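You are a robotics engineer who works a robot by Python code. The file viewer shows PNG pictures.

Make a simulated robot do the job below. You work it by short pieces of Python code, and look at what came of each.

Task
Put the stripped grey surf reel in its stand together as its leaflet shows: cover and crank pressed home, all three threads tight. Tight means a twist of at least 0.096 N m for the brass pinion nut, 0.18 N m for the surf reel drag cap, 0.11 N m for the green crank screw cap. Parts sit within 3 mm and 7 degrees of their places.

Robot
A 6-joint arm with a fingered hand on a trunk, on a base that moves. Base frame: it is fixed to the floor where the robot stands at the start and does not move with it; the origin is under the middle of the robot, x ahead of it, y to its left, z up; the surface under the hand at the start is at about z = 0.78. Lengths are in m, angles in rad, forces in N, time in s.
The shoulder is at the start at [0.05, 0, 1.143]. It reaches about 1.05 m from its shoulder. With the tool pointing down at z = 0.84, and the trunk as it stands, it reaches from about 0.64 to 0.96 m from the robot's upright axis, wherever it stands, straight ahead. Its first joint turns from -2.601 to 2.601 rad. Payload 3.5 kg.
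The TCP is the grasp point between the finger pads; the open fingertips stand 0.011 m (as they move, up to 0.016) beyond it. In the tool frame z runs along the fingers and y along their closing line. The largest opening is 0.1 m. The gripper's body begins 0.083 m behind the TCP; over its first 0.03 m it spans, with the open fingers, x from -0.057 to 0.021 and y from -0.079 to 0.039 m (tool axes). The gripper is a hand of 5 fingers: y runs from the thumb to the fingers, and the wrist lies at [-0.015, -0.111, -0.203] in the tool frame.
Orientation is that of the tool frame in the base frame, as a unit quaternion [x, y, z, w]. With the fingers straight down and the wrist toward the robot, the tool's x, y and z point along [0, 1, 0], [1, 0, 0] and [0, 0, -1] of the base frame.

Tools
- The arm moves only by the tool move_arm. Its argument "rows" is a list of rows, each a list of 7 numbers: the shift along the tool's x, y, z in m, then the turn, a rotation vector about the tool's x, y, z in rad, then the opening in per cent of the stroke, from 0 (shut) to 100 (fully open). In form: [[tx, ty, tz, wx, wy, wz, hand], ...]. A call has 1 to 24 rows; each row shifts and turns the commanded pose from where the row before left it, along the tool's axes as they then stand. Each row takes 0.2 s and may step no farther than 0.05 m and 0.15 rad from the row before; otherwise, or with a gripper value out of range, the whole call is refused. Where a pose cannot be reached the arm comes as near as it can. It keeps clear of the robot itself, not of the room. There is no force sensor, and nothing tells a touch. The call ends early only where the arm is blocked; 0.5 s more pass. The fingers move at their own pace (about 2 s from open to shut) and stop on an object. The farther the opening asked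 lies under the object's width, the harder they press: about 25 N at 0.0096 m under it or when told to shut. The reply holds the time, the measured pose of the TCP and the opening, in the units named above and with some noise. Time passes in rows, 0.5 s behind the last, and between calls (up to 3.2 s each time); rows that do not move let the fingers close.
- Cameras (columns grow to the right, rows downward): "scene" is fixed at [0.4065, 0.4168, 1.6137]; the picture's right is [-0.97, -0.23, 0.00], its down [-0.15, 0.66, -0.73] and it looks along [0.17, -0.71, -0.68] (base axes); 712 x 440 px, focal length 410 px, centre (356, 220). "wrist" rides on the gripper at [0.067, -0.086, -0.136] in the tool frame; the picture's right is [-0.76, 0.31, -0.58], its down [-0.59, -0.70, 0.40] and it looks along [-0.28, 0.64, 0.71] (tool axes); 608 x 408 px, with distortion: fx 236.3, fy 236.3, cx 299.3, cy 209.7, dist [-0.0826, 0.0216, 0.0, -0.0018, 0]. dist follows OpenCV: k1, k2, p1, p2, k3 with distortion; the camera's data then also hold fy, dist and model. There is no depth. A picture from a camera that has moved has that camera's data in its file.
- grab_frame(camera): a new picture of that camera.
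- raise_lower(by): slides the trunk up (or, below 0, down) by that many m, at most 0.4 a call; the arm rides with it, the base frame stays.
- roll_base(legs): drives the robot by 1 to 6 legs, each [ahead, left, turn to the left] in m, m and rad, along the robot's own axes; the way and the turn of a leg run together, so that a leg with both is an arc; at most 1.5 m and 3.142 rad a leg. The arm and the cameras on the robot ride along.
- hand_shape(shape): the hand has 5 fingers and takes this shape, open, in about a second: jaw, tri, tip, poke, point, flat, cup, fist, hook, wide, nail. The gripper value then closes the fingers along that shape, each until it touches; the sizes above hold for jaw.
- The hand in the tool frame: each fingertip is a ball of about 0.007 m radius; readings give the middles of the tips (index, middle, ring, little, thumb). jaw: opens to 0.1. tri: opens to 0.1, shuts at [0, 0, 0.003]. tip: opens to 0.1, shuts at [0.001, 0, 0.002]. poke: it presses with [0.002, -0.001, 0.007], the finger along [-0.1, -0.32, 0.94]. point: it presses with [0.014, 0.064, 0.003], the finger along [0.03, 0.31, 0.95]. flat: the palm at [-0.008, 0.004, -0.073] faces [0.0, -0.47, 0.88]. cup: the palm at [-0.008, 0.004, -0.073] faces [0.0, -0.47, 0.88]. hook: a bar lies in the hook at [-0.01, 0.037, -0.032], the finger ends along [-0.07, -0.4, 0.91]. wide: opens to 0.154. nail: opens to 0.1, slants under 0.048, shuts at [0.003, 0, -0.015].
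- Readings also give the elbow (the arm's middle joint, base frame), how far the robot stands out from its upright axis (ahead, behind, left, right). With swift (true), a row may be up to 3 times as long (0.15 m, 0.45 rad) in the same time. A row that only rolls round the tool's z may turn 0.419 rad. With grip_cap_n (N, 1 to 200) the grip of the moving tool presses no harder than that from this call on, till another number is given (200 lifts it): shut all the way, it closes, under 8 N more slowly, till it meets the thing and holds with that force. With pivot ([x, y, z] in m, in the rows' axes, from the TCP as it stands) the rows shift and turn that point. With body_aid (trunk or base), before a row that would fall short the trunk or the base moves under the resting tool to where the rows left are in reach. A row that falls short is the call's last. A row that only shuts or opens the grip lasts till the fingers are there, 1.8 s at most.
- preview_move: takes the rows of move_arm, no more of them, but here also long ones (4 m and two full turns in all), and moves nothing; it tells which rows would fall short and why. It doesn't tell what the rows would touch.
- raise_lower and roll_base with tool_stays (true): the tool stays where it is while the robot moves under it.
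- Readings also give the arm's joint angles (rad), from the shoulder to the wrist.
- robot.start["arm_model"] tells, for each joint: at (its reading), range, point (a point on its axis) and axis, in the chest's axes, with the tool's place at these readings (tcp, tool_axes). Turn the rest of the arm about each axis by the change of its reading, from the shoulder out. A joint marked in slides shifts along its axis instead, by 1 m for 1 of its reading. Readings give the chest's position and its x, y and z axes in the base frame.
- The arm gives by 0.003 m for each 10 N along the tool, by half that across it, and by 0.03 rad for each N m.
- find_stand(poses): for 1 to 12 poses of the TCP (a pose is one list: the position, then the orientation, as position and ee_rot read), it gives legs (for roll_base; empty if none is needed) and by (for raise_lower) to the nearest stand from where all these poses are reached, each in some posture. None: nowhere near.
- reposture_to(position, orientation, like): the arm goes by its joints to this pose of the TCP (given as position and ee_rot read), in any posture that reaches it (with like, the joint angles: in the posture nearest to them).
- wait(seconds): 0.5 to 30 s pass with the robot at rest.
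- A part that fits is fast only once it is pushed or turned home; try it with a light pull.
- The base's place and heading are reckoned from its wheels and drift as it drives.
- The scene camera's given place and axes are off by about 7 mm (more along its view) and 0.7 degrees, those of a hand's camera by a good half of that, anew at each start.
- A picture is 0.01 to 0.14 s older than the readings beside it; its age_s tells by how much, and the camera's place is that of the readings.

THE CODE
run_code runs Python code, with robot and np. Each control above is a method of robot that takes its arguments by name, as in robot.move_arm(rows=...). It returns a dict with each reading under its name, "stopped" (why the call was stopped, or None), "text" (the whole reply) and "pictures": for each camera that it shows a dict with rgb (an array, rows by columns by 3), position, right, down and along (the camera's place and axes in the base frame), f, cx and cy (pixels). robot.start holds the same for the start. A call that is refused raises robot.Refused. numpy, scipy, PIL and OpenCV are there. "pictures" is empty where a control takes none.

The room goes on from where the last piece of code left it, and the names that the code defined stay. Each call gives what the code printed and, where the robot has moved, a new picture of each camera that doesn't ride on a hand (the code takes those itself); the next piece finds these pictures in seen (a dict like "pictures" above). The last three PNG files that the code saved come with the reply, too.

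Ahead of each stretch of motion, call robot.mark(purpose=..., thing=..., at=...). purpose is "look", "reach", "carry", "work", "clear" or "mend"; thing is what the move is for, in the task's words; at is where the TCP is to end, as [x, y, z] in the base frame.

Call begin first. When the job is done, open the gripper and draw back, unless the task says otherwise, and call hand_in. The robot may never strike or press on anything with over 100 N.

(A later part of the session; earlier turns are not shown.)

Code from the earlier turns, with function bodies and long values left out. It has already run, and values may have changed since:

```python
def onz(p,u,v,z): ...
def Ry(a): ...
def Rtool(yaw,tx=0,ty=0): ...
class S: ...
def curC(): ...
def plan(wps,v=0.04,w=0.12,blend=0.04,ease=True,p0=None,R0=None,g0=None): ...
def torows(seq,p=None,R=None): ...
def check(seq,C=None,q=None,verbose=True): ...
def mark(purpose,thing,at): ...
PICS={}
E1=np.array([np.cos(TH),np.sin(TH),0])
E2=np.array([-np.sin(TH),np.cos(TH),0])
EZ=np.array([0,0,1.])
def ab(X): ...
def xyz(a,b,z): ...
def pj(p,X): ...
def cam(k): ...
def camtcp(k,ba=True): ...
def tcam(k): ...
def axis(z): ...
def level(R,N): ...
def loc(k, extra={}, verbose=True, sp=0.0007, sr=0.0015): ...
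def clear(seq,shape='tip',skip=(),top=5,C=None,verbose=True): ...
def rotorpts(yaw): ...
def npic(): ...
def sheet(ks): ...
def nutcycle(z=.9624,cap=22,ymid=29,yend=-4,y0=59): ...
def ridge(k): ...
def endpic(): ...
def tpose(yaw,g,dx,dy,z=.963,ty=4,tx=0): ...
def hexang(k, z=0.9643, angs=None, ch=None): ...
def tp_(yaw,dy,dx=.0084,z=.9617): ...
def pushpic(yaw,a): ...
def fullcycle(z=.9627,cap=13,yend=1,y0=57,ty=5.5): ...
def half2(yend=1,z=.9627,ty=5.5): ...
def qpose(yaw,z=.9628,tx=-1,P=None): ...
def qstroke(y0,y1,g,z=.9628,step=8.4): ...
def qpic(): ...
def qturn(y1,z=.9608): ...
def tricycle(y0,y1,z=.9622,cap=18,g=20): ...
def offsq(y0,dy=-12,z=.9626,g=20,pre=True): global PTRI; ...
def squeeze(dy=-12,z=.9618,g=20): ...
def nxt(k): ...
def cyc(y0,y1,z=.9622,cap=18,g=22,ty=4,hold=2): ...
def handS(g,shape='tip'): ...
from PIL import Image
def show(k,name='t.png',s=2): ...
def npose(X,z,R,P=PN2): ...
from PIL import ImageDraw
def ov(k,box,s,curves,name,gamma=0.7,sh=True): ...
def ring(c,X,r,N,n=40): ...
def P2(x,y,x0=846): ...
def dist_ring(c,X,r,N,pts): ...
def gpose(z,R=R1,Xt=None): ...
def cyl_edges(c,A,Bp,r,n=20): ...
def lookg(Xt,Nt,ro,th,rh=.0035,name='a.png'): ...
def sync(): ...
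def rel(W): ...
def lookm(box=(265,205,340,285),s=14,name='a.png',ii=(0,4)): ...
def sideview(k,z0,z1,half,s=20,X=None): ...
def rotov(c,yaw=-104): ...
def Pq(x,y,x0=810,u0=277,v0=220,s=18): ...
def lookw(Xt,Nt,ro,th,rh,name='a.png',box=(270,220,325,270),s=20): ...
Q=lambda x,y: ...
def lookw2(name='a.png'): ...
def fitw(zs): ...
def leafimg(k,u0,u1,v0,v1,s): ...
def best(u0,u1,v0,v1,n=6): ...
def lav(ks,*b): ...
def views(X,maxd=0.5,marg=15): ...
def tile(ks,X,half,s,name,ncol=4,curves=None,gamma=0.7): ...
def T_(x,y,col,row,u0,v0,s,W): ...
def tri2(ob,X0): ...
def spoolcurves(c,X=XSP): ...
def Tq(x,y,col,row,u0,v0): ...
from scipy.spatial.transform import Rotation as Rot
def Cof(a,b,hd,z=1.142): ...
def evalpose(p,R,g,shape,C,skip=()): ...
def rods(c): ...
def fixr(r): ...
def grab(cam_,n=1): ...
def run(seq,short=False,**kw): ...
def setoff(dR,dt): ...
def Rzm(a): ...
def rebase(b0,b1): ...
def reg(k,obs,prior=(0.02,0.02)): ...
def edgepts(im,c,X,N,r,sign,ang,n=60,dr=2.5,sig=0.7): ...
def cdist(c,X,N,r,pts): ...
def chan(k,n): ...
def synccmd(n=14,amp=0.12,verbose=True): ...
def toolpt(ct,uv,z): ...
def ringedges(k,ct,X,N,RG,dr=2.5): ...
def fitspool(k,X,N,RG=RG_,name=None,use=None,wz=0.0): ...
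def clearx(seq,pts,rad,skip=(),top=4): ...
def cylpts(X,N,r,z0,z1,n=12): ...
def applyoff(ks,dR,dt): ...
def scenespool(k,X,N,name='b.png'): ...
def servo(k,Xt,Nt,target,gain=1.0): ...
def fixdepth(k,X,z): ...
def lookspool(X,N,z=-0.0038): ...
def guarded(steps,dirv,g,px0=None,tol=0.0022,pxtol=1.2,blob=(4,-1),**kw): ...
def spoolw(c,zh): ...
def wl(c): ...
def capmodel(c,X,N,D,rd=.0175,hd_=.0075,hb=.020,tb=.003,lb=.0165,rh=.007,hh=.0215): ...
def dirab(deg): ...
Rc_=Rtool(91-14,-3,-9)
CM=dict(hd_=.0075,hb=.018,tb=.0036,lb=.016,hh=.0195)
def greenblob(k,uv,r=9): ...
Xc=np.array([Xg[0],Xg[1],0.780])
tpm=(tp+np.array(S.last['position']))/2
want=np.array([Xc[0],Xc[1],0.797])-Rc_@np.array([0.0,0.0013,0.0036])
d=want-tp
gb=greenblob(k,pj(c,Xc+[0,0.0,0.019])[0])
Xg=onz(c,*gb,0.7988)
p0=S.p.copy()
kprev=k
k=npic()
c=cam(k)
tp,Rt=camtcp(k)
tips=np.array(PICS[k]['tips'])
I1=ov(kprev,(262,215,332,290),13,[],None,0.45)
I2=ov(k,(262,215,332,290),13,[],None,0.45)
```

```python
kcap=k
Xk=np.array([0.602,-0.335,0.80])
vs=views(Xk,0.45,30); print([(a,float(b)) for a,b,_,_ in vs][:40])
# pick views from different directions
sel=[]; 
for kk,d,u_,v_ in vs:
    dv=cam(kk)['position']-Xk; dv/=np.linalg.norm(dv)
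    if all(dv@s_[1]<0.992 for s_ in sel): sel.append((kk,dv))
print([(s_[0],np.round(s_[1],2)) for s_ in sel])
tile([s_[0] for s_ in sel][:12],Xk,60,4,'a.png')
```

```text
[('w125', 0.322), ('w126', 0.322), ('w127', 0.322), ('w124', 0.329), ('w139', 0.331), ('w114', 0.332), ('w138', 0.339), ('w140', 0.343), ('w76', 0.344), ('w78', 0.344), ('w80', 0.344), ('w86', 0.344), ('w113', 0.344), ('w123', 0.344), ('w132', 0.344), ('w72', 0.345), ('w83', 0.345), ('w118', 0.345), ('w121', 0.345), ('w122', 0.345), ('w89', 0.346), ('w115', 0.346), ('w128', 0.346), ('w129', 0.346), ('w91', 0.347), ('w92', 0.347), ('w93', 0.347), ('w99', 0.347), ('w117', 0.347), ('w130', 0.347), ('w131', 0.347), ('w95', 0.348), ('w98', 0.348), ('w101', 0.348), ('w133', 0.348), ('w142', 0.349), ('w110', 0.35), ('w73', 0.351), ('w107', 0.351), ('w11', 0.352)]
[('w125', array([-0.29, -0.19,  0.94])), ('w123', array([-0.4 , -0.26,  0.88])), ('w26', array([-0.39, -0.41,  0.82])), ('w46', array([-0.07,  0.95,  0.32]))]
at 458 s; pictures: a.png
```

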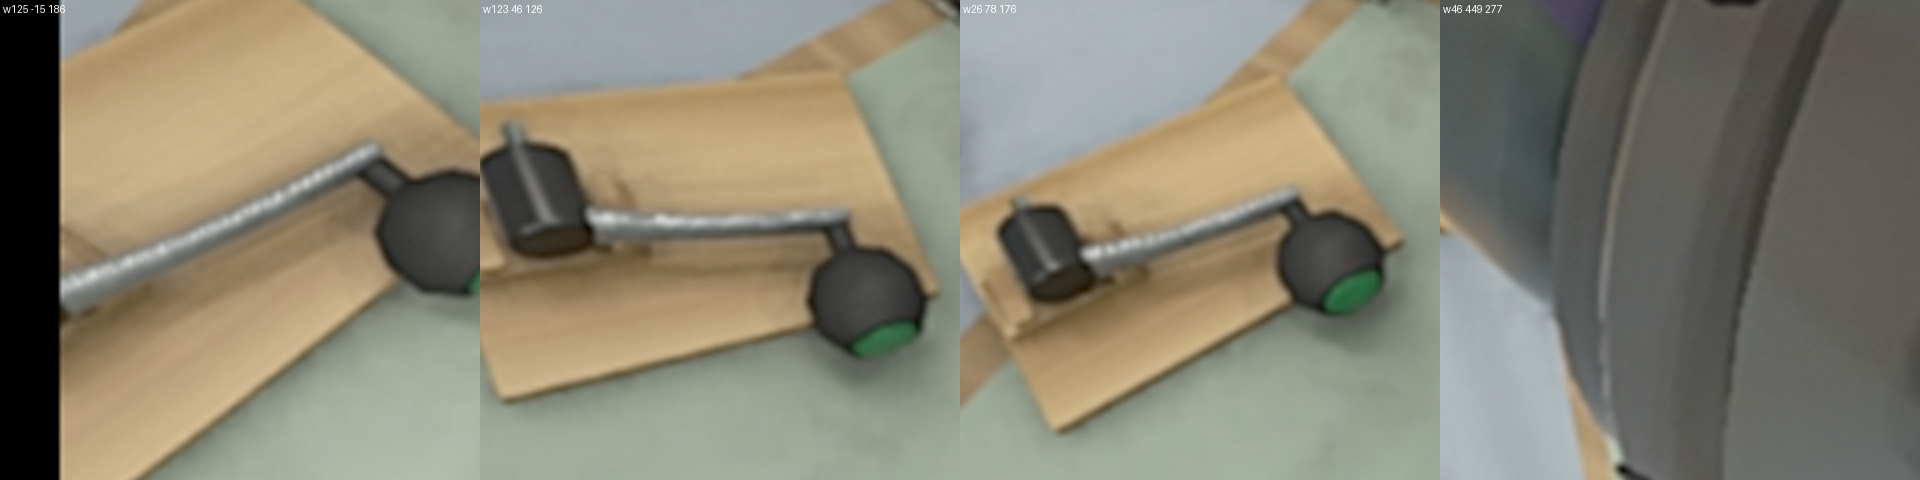

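```python
PICS['sc171']=PICS['sc171']
def tile2(ks,X,halfm,name,ncol=3,curves=None,gamma=0.7,W=640):
    ims=[]; info={}
    for k in ks:
        c=cam(k); uv=pj(c,X)[0]; e=pj(c,X+halfm*c['right'])[0]; e2=pj(c,X+halfm*c['down'])[0]
        half=int(max(np.linalg.norm(e-uv),np.linalg.norm(e2-uv)))+1; u,v=int(uv[0]),int(uv[1]); s=W/(2*half)
        I=ov(k if k!='S' else PICS['scA'],(u-half,v-half,u+half+1,v+half+1),s,curves(c) if curves else [],None,gamma).crop((0,0,W,W))
        ImageDraw.Draw(I).text((3,3),k,fill='red'); ims.append(np.array(I)); info[k]=(u-half,v-half,s,(len(ims)-1)%ncol,(len(ims)-1)//ncol,W)
    while len(ims)%ncol: ims.append(ims[0]*0)
    Image.fromarray(np.vstack([np.hstack(ims[i:i+ncol]) for i in range(0,len(ims),ncol)])).save(name)
    return lambda k,x,y: T_(x,y,info[k][3],info[k][4],info[k][0],info[k][1],info[k][2],W)
vs=views(Xk,0.7,10); print([(a,float(b)) for a,b,_,_ in vs if int(a[1:])<66 or int(a[1:])>150])
U=tile2(['w122','w26','w174','w180','w54','S'],Xk,0.07,'a.png')
```

```text
[('w11', 0.352), ('w64', 0.352), ('w12', 0.353), ('w65', 0.353), ('w26', 0.355), ('w27', 0.355), ('w28', 0.357), ('w61', 0.357), ('w62', 0.357), ('w43', 0.361), ('w44', 0.361), ('w19', 0.362), ('w20', 0.362), ('w60', 0.365), ('w25', 0.367), ('w42', 0.372), ('w158', 0.379), ('w159', 0.383), ('w163', 0.386), ('w164', 0.386), ('w165', 0.386), ('w157', 0.387), ('w160', 0.388), ('w161', 0.388), ('w162', 0.388), ('w173', 0.388), ('w172', 0.39), ('w170', 0.392), ('w171', 0.394), ('w169', 0.395), ('w156', 0.397), ('w10', 0.399), ('w41', 0.401), ('w63', 0.401), ('w18', 0.403), ('w151', 0.409), ('w59', 0.413), ('w185', 0.413), ('w9', 0.414), ('w184', 0.42), ('w183', 0.431), ('w46', 0.444), ('w47', 0.445), ('w182', 0.445), ('w17', 0.449), ('w24', 0.451), ('w181', 0.454), ('w45',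 0.455), ('w48', 0.456), ('w49', 0.456), ('w56', 0.456), ('w55', 0.459), ('w57', 0.464), ('w58', 0.464), ('w51', 0.468), ('w52', 0.468), ('w50', 0.469), ('w53', 0.472), ('w54', 0.474), ('w180', 0.474), ('w167', 0.483), ('w166', 0.487), ('w168', 0.493), ('w153', 0.503), ('w152', 0.508), ('w154', 0.511), ('w155', 0.511), ('w174', 0.525), ('w0', 0.606)]
at 458 s; pictures: a.png
```

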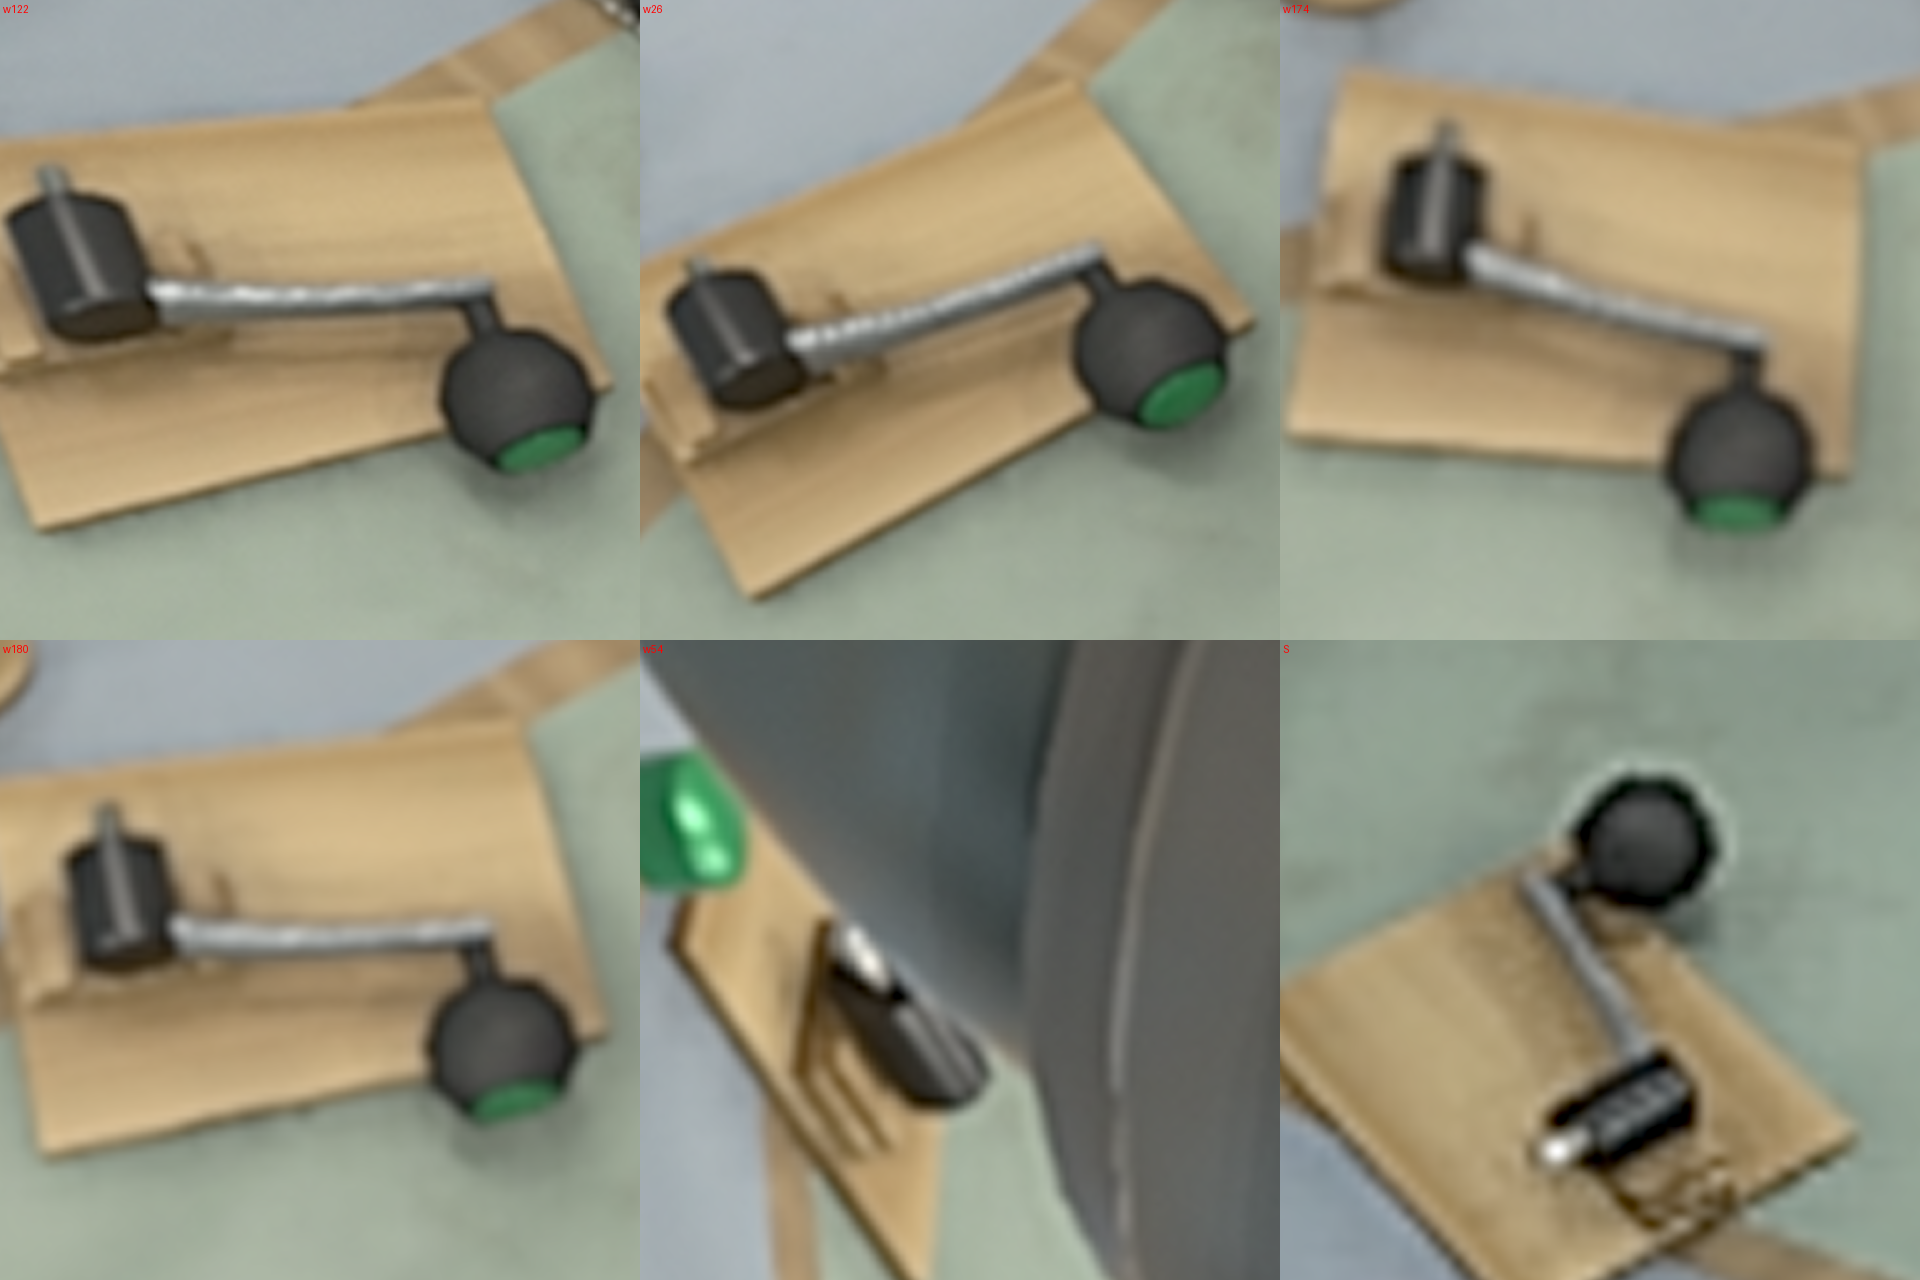

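```python
K={}
K['tip']=tri2({'w122':U('w122',50,168),'w26':U('w26',697,258),'w174':U('w174',1447,122),'w180':U('w180',108,805),'S':U('S',1543,1158)},Xk)
K['out']=tri2({'w122':U('w122',108,322),'w26':U('w26',762,385),'w174':U('w174',1428,272),'w180':U('w180',127,955),'S':U('S',1680,1075)},Xk)
K['elb']=tri2({'w122':U('w122',478,293),'w26':U('w26',1090,256),'w174':U('w174',1750,342),'w180':U('w180',478,930),'S':U('S',1538,887)},Xk)
K['knob']=tri2({'w122':U('w122',517,400),'w26':U('w26',1151,355),'w174':U('w174',1740,457),'w180':U('w180',503,1047),'S':U('S',1647,843)},Xk)
K['grn']=tri2({'w122':U('w122',541,450),'w26':U('w26',1183,394),'w174':U('w174',1737,514),'w180':U('w180',516,1102)},Xk)
Sd=K['tip']-K['out']; print('hub len',np.linalg.norm(Sd)); Sd/=np.linalg.norm(Sd); print('S',Sd,'table yaw',np.degrees(np.arctan2(Sd@E2,Sd@E1)))
v=K['elb']-K['out']; Ad=v-(v@Sd)*Sd; print('arm',np.linalg.norm(Ad),'axial',v@Sd); Ad/=np.linalg.norm(Ad); print('A',Ad,np.degrees(np.arctan2(Ad@E2,Ad@E1)))
for n in K: v=K[n]-K['out']; print(n,np.round([v@Sd*1e3,v@Ad*1e3,v@np.cross(Ad,Sd)*1e3],1))
# bosses on the reel
Xb=np.array([*axis(0.88)])
vs=views(Xb,0.5,10); print([(a,float(b)) for a,b,_,_ in vs if int(a[1:])<76 or int(a[1:])>140])
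U2=tile2(['w66','w68','w143','w174','w16','S'],Xb,0.06,'a.png')
```

```text
[ 0.6047 -0.2784  0.8026] ab [ 0.654  -0.1238  0.8026] {'w122': array([-0.3,  0.2]), 'w26': array([ 0.5, -0.7]), 'w174': array([0.2, 0.2]), 'w180': array([-0.5,  0.3]), 'S': array([-0.2, -0.1])}
[ 0.5799 -0.3064  0.8036] ab [ 0.6368 -0.157   0.8036] {'w122': array([-0.5,  0.1]), 'w26': array([ 0.7, -1. ]), 'w174': array([-0.5,  0.1]), 'w180': array([0.2, 0.5]), 'S': array([0.4, 0.2])}
[ 0.6241 -0.3546  0.8034] ab [ 0.6913 -0.1931  0.8034] {'w122': array([-0.5, -0.3]), 'w26': array([ 0.8, -0.3]), 'w174': array([ 0.2, -0. ]), 'w180': array([-0.4,  0.5]), 'S': array([ 0.3, -0. ])}
[ 0.605  -0.3753  0.8012] ab [ 0.6778 -0.2178  0.8012] {'w122': array([-0.2,  0.1]), 'w26': array([ 0.6, -0.9]), 'w174': array([-0.3,  0.3]), 'w180': array([-0.7,  0.3]), 'S': array([-0. ,  0.1])}
[ 0.5957 -0.3859  0.8035] ab [ 0.6714 -0.2304  0.8035] {'w122': array([-0.1,  0. ]), 'w26': array([ 0.4, -0.4]), 'w174': array([-0.2,  0.2]), 'w180': array([-0.4,  0.1])}
hub len 0.03742736319477997
S [ 0.6628  0.7483 -0.0265] table yaw 62.46631404082874
arm 0.06509698255584177 axial -0.006800230859781064
A [ 0.7485 -0.6632 -0.0052] -27.54165060268777
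tip [37.4 -0.  -0. ]
out [0. 0. 0.]
elb [-6.8 65.1  0. ]
knob [-34.8  64.6  -3. ]
grn [-49.   64.6  -1.1]
[('w27', 0.23), ('w26', 0.231), ('w28', 0.233), ('w19', 0.237), ('w20', 0.237), ('w25', 0.244), ('w11', 0.245), ('w12', 0.245), ('w68', 0.25), ('w69', 0.25), ('w70', 0.251), ('w74', 0.252), ('w141', 0.252), ('w144', 0.252), ('w149', 0.252), ('w150', 0.252), ('w65', 0.253), ('w66', 0.253), ('w67', 0.253), ('w71', 0.253), ('w72', 0.253), ('w73', 0.253), ('w75', 0.253), ('w142', 0.253), ('w145', 0.253), ('w146', 0.253), ('w147', 0.253), ('w148', 0.253), ('w64', 0.255), ('w61', 0.26), ('w62', 0.26), ('w43', 0.267), ('w44', 0.267), ('w60', 0.269), ('w36', 0.271), ('w35', 0.272), ('w42', 0.279), ('w18', 0.283), ('w158', 0.284), ('w159', 0.289), ('w10', 0.294), ('w163', 0.295), ('w164', 0.295), ('w165', 0.295), ('w157', 0.296), ('w160', 0.296), ('w161', 0.296), ('w173', 0.296), ('w162', 0.297), ('w185', 0.297), ('w172', 0.298), ('w170', 0.299), ('w169', 0.302), ('w171', 0.302), ('w34', 0.303), ('w143', 0.303), ('w184', 0.305), ('w63', 0.306), ('w156', 0.306), ('w41', 0.307), ('w151', 0.309), ('w9', 0.315), ('w183', 0.317), ('w59', 0.318), ('w182', 0.331), ('w17', 0.333), ('w24', 0.336), ('w3', 0.337), ('w181', 0.342), ('w33', 0.354), ('w180', 0.367), ('w174', 0.412), ('w0', 0.471)]
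at 458 s; pictures: a.png
```

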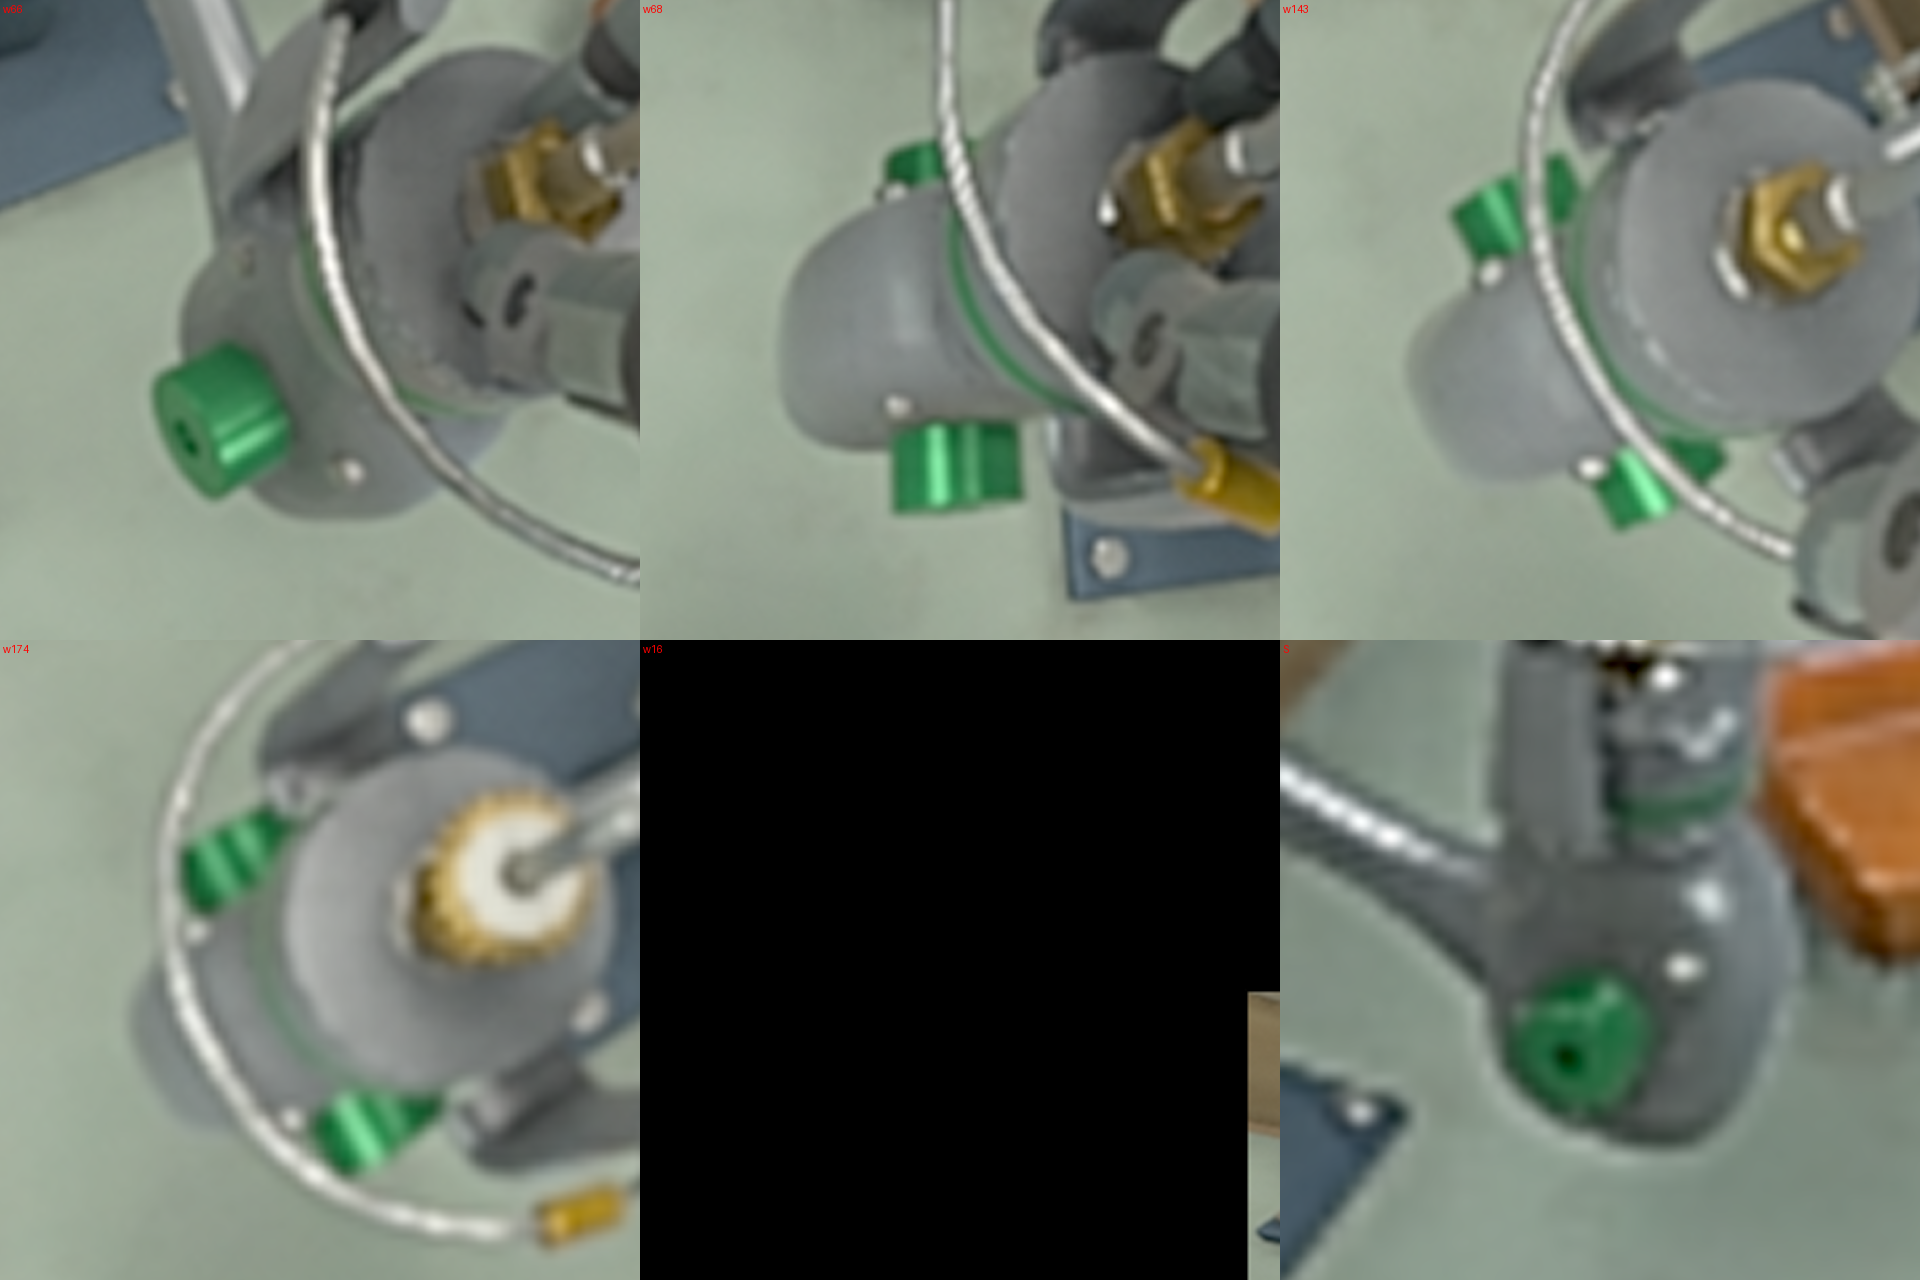

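```python
XBL=tri2({'w66':U2('w66',188,435),'S':U2('S',1568,1055)},Xb); print('left hole rel',rel(XBL))
def prev(p,R,g=0):
    t=robot.preview_move(rows=[[*map(float,S.R.T@(p-S.p)),*map(float,Rot.from_matrix(S.R.T@R).as_rotvec()),g]])['text'].split('\n')[0]
    return 'every row' in t,t
def prevpath(poses,g=0):
    rows=[]; p,R=S.p,S.R
    for p1,R1 in poses:
        rows.append([*map(float,R.T@(p1-p)),*map(float,Rot.from_matrix(R.T@R1).as_rotvec()),g]); p,R=p1,R1
    t=robot.preview_move(rows=rows)['text'].split('\n')[0]; return 'every row' in t,t
C=curC(); sh=C[:3,3]+C[:3,0]*0.05
for dist in (0.62,0.68,0.74):
  for z in (1.03,0.96):
    p=np.array([sh[0]+dist,sh[1],z]); out=[]
    for sgn in (1,-1):
        last=0
        for yw in range(50,181,10):
            ok,t=prevpath([(p,Rtool(0)),(p,Rtool(sgn*yw/2)),(p,Rtool(sgn*yw))])
            if not ok: break
            last=yw
        out.append((sgn*last,t[18:110] if not ok else ''))
    print(dist,z,out)
```

```text
[ 0.5489 -0.4776  0.884 ] ab [ 0.6481 -0.3307  0.884 ] {'w66': array([0., 0.]), 'S': array([-0.1,  0. ])}
left hole rel [  -5.4   33.  -143.5]
0.62 1.03 [(60, "row 3 (row 3: the arm would meet the robot's body; short by 0.0 m and 0.122 rad; the last po"), (-110, 'row 3 (row 3: joint 5 at its end (1 is at the shoulder); short by 0.002 m and 0.105 rad; the')]
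0.62 0.96 [(80, "row 3 (row 3: the arm would meet the robot's body; short by 0.0 m and 0.157 rad; the last po"), (-120, 'row 3 (row 3: joint 5 at its end (1 is at the shoulder); short by 0.002 m and 0.105 rad; the')]
0.68 1.03 [(60, "row 3 (row 3: the arm would meet the robot's body; short by 0.0 m and 0.105 rad; the last po"), (-110, 'row 3 (row 3: joint 5 at its end (1 is at the shoulder); short by 0.002 m and 0.087 rad; the')]
0.68 0.96 [(80, "row 3 (row 3: the arm would meet the robot's body; short by 0.0 m and 0.105 rad; the last po"), (-120, 'row 3 (row 3: joint 5 at its end (1 is at the shoulder); short by 0.002 m and 0.087 rad; the')]
0.74 1.03 [(60, "row 3 (row 3: the arm would meet the robot's body; short by 0.0 m and 0.07 rad; the last pos"), (-110, 'row 3 (row 3: joint 5 at its end (1 is at the shoulder); short by 0.001 m and 0.052 rad; the')]
0.74 0.96 [(120, 'row 3 (row 3: joint 3, 5 at its end (1 is at the shoulder); short by 0.001 m and 0.14 rad; n'), (-120, 'row 3 (row 3: joint 5 at its end (1 is at the shoulder); short by 0.002 m and 0.052 rad; the')]
at 458 s; pictures: scene
```

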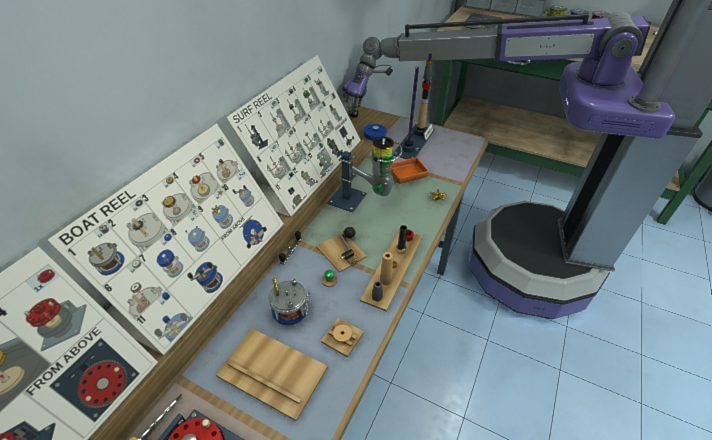

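```python
tp,Rt=camtcp('w192'); NCt=Rt.T@EZ; ct=tcam(kcap)
gb=greenblob(kcap,(300,248)); tp1,Rt1=camtcp('w191'); g191=Rt1.T@(np.array([0.7435,-0.9902,0.7988])-tp1); print('green top in tool before shutting',g191)
GCt=toolpt(ct,gb,g191[2]); print(gb,GCt,NCt)
c0=np.array(S.last['chest position'])
r=robot.raise_lower(by=0.062); S.last=fixr(r); print(r['text'])
p,R=synccmd(); S.p,S.R=p,R
Rr=level(Rtool(15-14),NCt)
base_now=np.array(S.last['chest position']); target_base=np.array([0,0,0.]); shift=target_base-base_now; shift[2]=0; print('roll shift',shift)
pe=axis(1.16)-shift
wps=[(S.p+[0,0,0.07]-0.035*E1,level(Rtool(84-14),NCt),0,0.035),(xyz(0.86,-0.98,1.09),level(Rtool(55-14),NCt),0,0.048),(pe,Rr,0,0.048)]
seq=plan(wps); print(len(seq),ab(pe)); check(seq); clear(seq,'tri')
print(robot.preview_move(rows=torows(seq)[:24])['text'][:200])
```

```text
green top in tool before shutting [-0.0003  0.0016  0.001 ]
[299.4518 248.5482] [-0.0003  0.0021  0.001 ] [-0.1544  0.0534 -0.9866]
clock: 459.2
position: [0.735, -0.9941, 0.8909]
ee_rot: [0.118, 0.99, 0.017, 0.081]
grip_width: 0.0101
shape: tri
fingertips: [[0.0071, 0.0114, 0.0033], [-0.0088, 0.0131, 0.0042], [-0.0233, -0.0201, -0.0535], [-0.0312, -0.0165, -0.0621], [-0.0001, -0.0138, 0.0036]]
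joint angles: [0.028, 1.424, 0.0, 0.311, 0.707, -1.208, -1.613]
elbow: [0.5914, -1.104, 1.1038]
trunk travel left (down, up): [-0.7, 0.01]
robot x, y, heading: [-0.1428, -1.08, -0.009]
stands out: [0.929, 0.343, 0.31, 0.31]
chest position: [-0.14, -1.0778, 1.205]
chest axes: [[1.0, -0.0088, -0.0013], [0.0088, 1.0, -0.0007], [0.0013, 0.0007, 1.0]]
n 14 rms mm 0.16 dp mm [-0.9  0.2 62. ] dR deg [-0.01 -0.    0.07]
roll shift [0.1396 1.0771 0.    ]
19 [ 0.7786 -1.4425  1.16  ]
n 19 max ik err 0.0 qmin [ 0.02  1.44  0.    0.1   0.49 -1.28 -1.58] qmax [ 0.92  1.81  0.    0.3   0.7  -1.18 -1.01] max dq 0.08
  clear: wall 32(palm@0), rodB 65(forearm@0), blue 93(index@0), table 117(index@0), leaf 171(index@1)
every row is in reach
fingertips at the last pose, as now bent (base frame): [[0.415, -1.583, 1.156], [0.418, -1.599, 1.158], [0.382, -1.605, 1.215], [0.384, -1.612, 1.225], [0.391, -1.591, 1.156]]
at 459 s; pictures: scene
```

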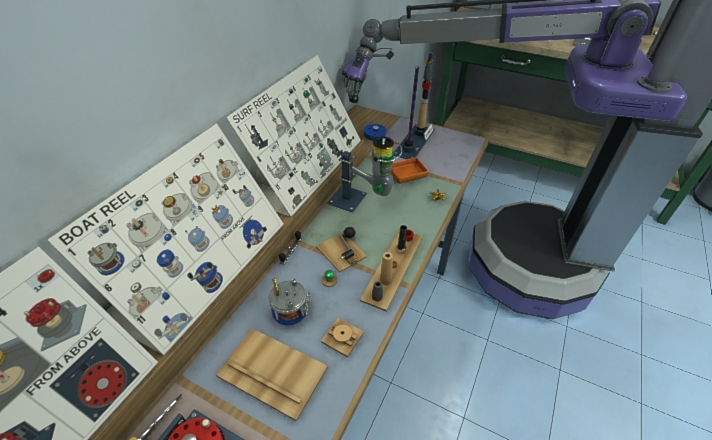

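```python
b1=xyz(0.0,-0.62,0); shift=b1-base_now; shift[2]=0
pe=axis(1.16)-shift
wps=[(S.p+[0,0,0.10]-0.03*E1,level(Rtool(82-14),NCt),0,0.04),(xyz(0.86,-0.82,1.135),level(Rtool(45-14),NCt),0,0.045),(pe,Rr,0,0.04)]
seq=plan(wps); print(len(seq),ab(pe)); check(seq); clear(seq,'tri')
t=robot.preview_move(rows=torows(seq)[:24])['text'].split('\n')[0]; print(t)
hd_=np.arctan2(S.last['chest axes'][0][1],S.last['chest axes'][0][0]); print(hd_)
leg1=Rzm(-hd_)@shift; leg2=Rzm(-hd_)@(np.zeros(3)-b1); print(leg1,leg2)
```

```text
14 [ 0.7786 -0.8225  1.16  ]
n 14 max ik err 0.0 qmin [-0.2   1.45  0.    0.08 -0.25 -1.21 -1.57] qmax [ 0.03  1.85  0.    0.3   0.7  -1.08  0.14] max dq 0.16
  clear: wall 30(palm@0), rodB 66(forearm@0), blue 97(index@0), table 121(index@0), rodA 146(index@13)
every row is in reach
-0.005669582987118664
[-0.0131  0.4755  0.    ] [0.1466 0.6024 0.    ]
at 459 s; pictures: scene
```

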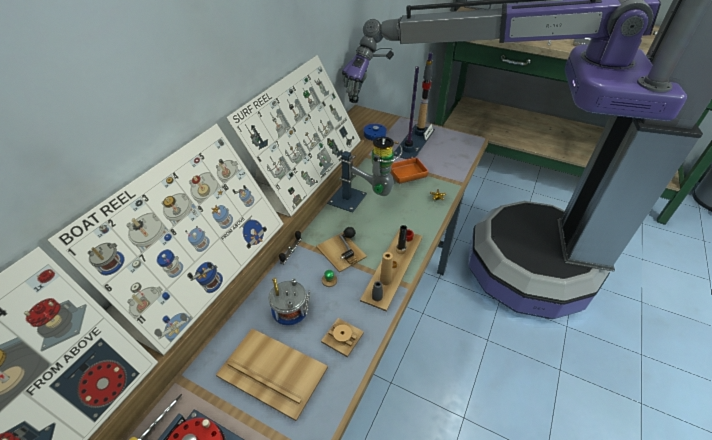

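```python
mark('carry','surf reel drag cap',axis(1.05))
r=run(seq,grip_cap_n=8)
k=npic(); show(k,'a.png',2)
```

```text
t 463.1 pos [ 0.5565 -0.9852  1.1585] err mm [-0.   1.2 -1.5] rot err [ 0.03  0.12 -0.18] w 0.0103 q [-0.206, 1.848, 0.0, 0.077, -0.258, -1.182, 0.147] stop None
w194 tips [0.0071, 0.0114, 0.0033] [0.0008, -0.0138, 0.0031]
at 463 s; pictures: scene, a.png
```

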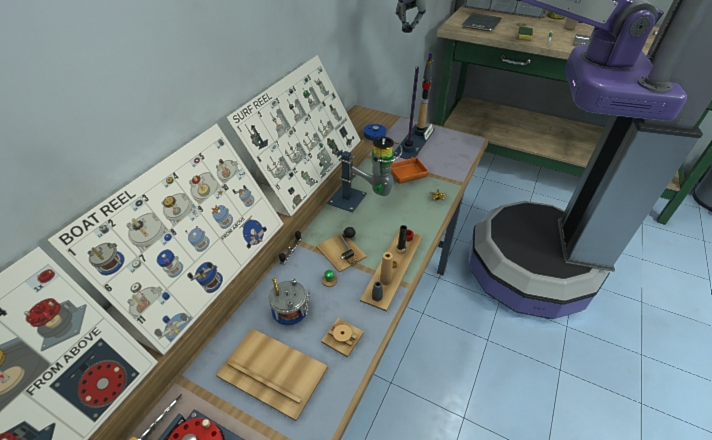

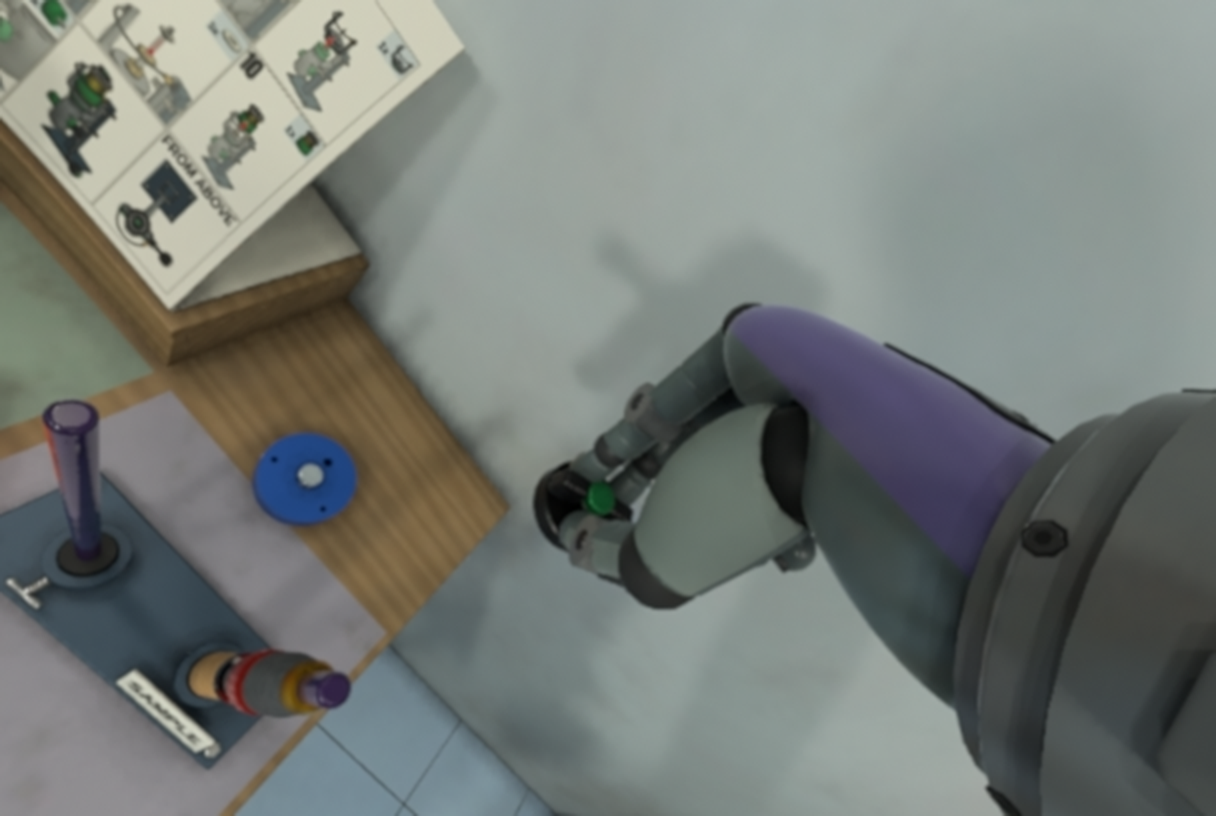

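```python
r=robot.roll_base(legs=[[-0.0131,0.4755,0]])
print(r['text'])
S.last=fixr(r)
print(np.round(S.last['position'],4), ab(np.array(S.last['position'])))
k=npic(); show(k,'a.png',2)
```

```text
clock: 466.0
position: [0.5434, -0.5051, 1.1589]
ee_rot: [0.702, 0.708, -0.036, 0.073]
grip_width: 0.0103
shape: tri
fingertips: [[0.0071, 0.0114, 0.0033], [-0.0087, 0.0121, 0.0034], [-0.0232, -0.0195, -0.0558], [-0.032, -0.0171, -0.0635], [0.0008, -0.0138, 0.0031]]
joint angles: [-0.204, 1.848, 0.0, 0.077, -0.257, -1.182, 0.147]
elbow: [0.3278, -0.5102, 1.3325]
trunk travel left (down, up): [-0.7, 0.01]
robot x, y, heading: [-0.1559, -0.598, -0.01]
stands out: [0.746, 0.342, 0.314, 0.312]
chest position: [-0.1542, -0.5923, 1.2046]
chest axes: [[0.9999, -0.0103, -0.0006], [0.0103, 0.9999, -0.0006], [0.0006, 0.0006, 1.0]]
[ 0.542  -0.5022  1.1589] [ 0.6474 -0.3562  1.1589]
w195 tips [0.0071, 0.0114, 0.0033] [0.0008, -0.0138, 0.0031]
at 466 s; pictures: scene, a.png
```

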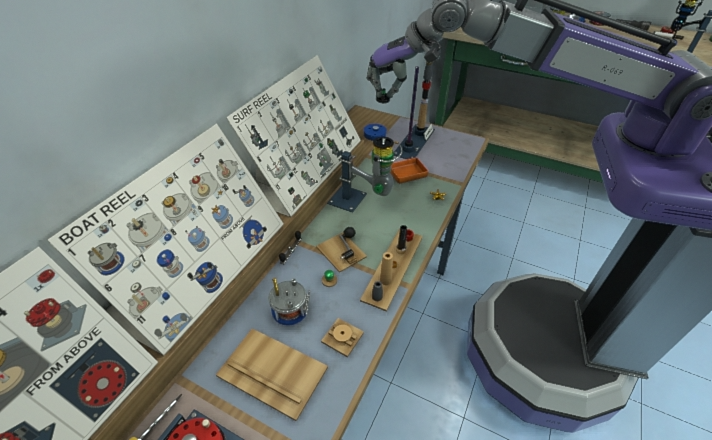

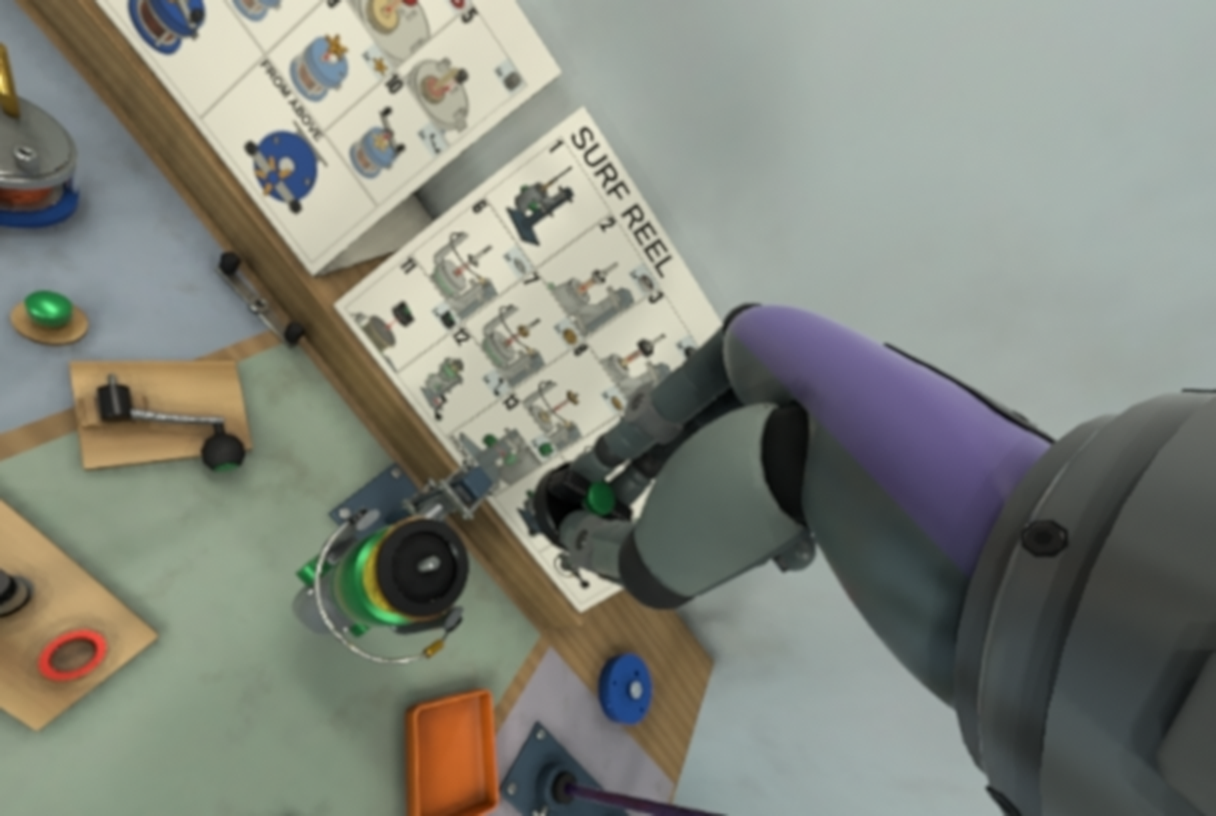

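```python
S.p,S.R=synccmd()
k='w195'
rp=rotorpts(-104); print(rp.keys())
c=cam(k)
cur=[pj(c,np.array([rp[n]])) for n in rp]
print({n:np.round(pj(c,np.array([rp[n]]))[0],1) for n in rp})
print(pj(c,np.array([axis(1.0276)])))
ov(k,(130,220,270,350),8,cur+[pj(c,np.array([axis(1.0276)]))],'a.png')
```

```text
n 14 rms mm 0.16 dp mm [-14.6 485.1  -0. ] dR deg [ 0.03  0.06 -0.22]
dict_keys(['roller', 'hingeL', 'armR', 'armL'])
{'roller': array([221.6, 319.2]), 'hingeL': array([185.1, 255. ]), 'armR': array([231.4, 304.8]), 'armL': array([189.9, 257.1])}
[[222.3434 276.8873]]
at 466 s; pictures: scene, a.png
```

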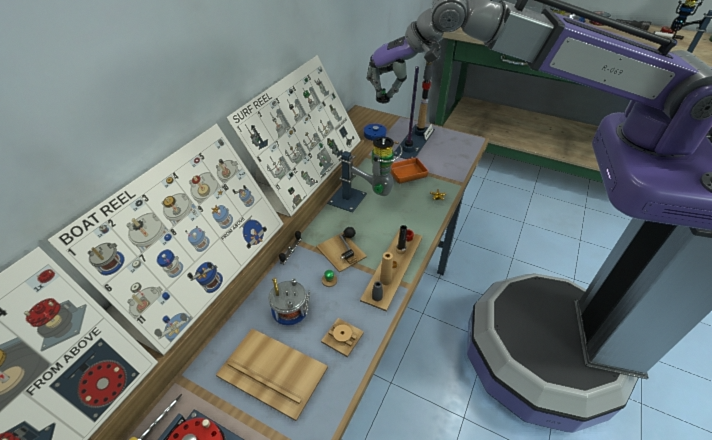

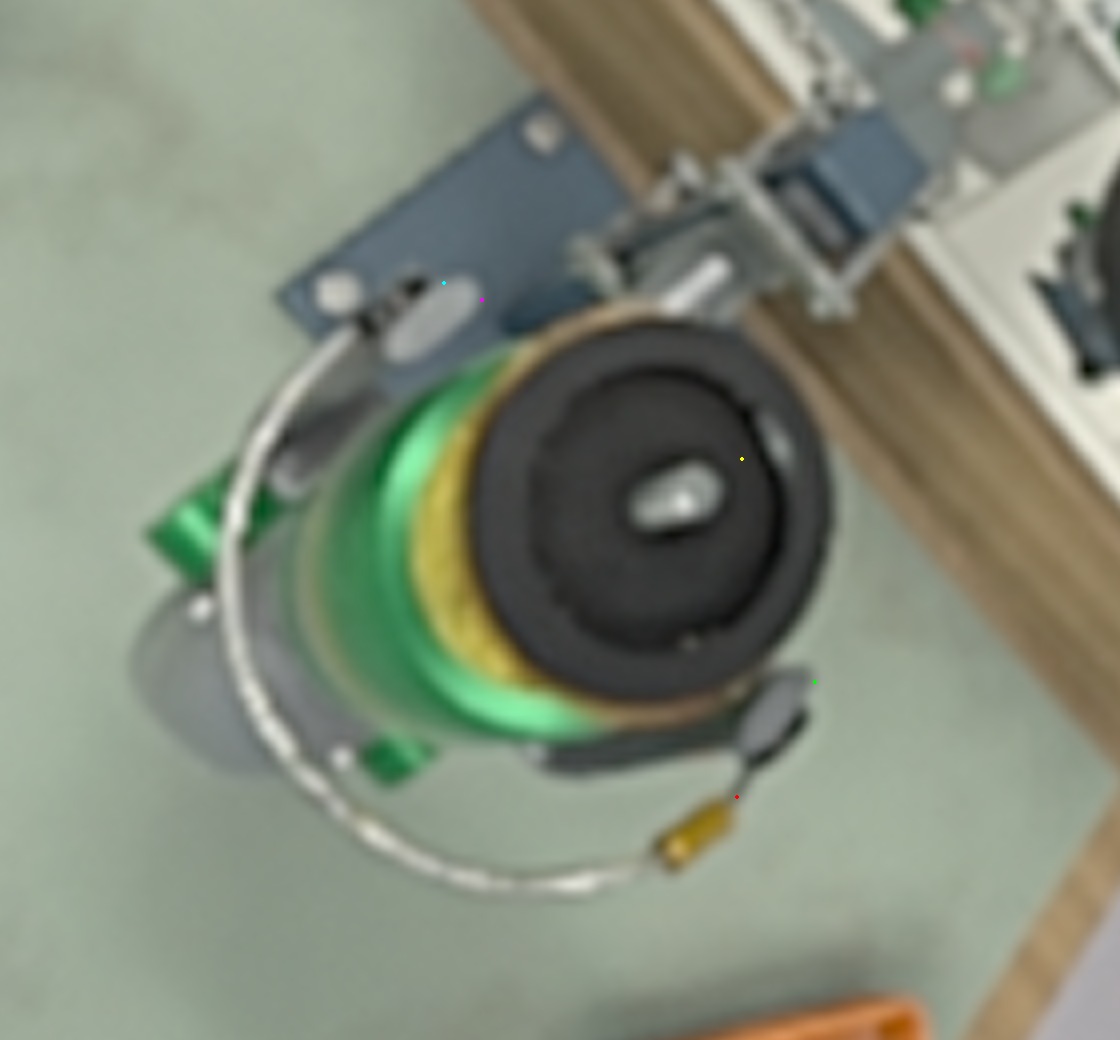

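```python
k='w195'
f=lambda x,y:(130+(x+.5)/8-.5,220+(y+.5)/8-.5)
dR,dt=reg(k,[(rp['roller'],f(693,836)),(rp['armL'],f(432,320)),(rp['armR'],f(772,715)),(axis(1.0276),f(695,488))])
applyoff([k],dR,dt)
loc(k,sp=.003,sr=.004)
c=cam(k)
ov(k,(130,220,270,350),8,rotov(c)+[pj(c,np.array([axis(1.0276)])),ring(c,axis(1.0187),.0283,EZ),ring(c,axis(1.0187),.0195,EZ)],'a.png')
print(S.p,S.last['position'])
```

```text
reg [ 0.0078 -0.0077  0.0055] res [-0.33 -0.35  0.13  0.51  0.12 -0.13 -0.    0.01]
loc w195 42 rms 0.06 [ 1.28  0.68 -0.23] [ 0.02  0.04 -0.52] {}
[ 0.5492 -0.5052  1.16  ] [np.float64(0.5492604740955013), np.float64(-0.5060899360215252), np.float64(1.1589)]
at 466 s; pictures: a.png
```

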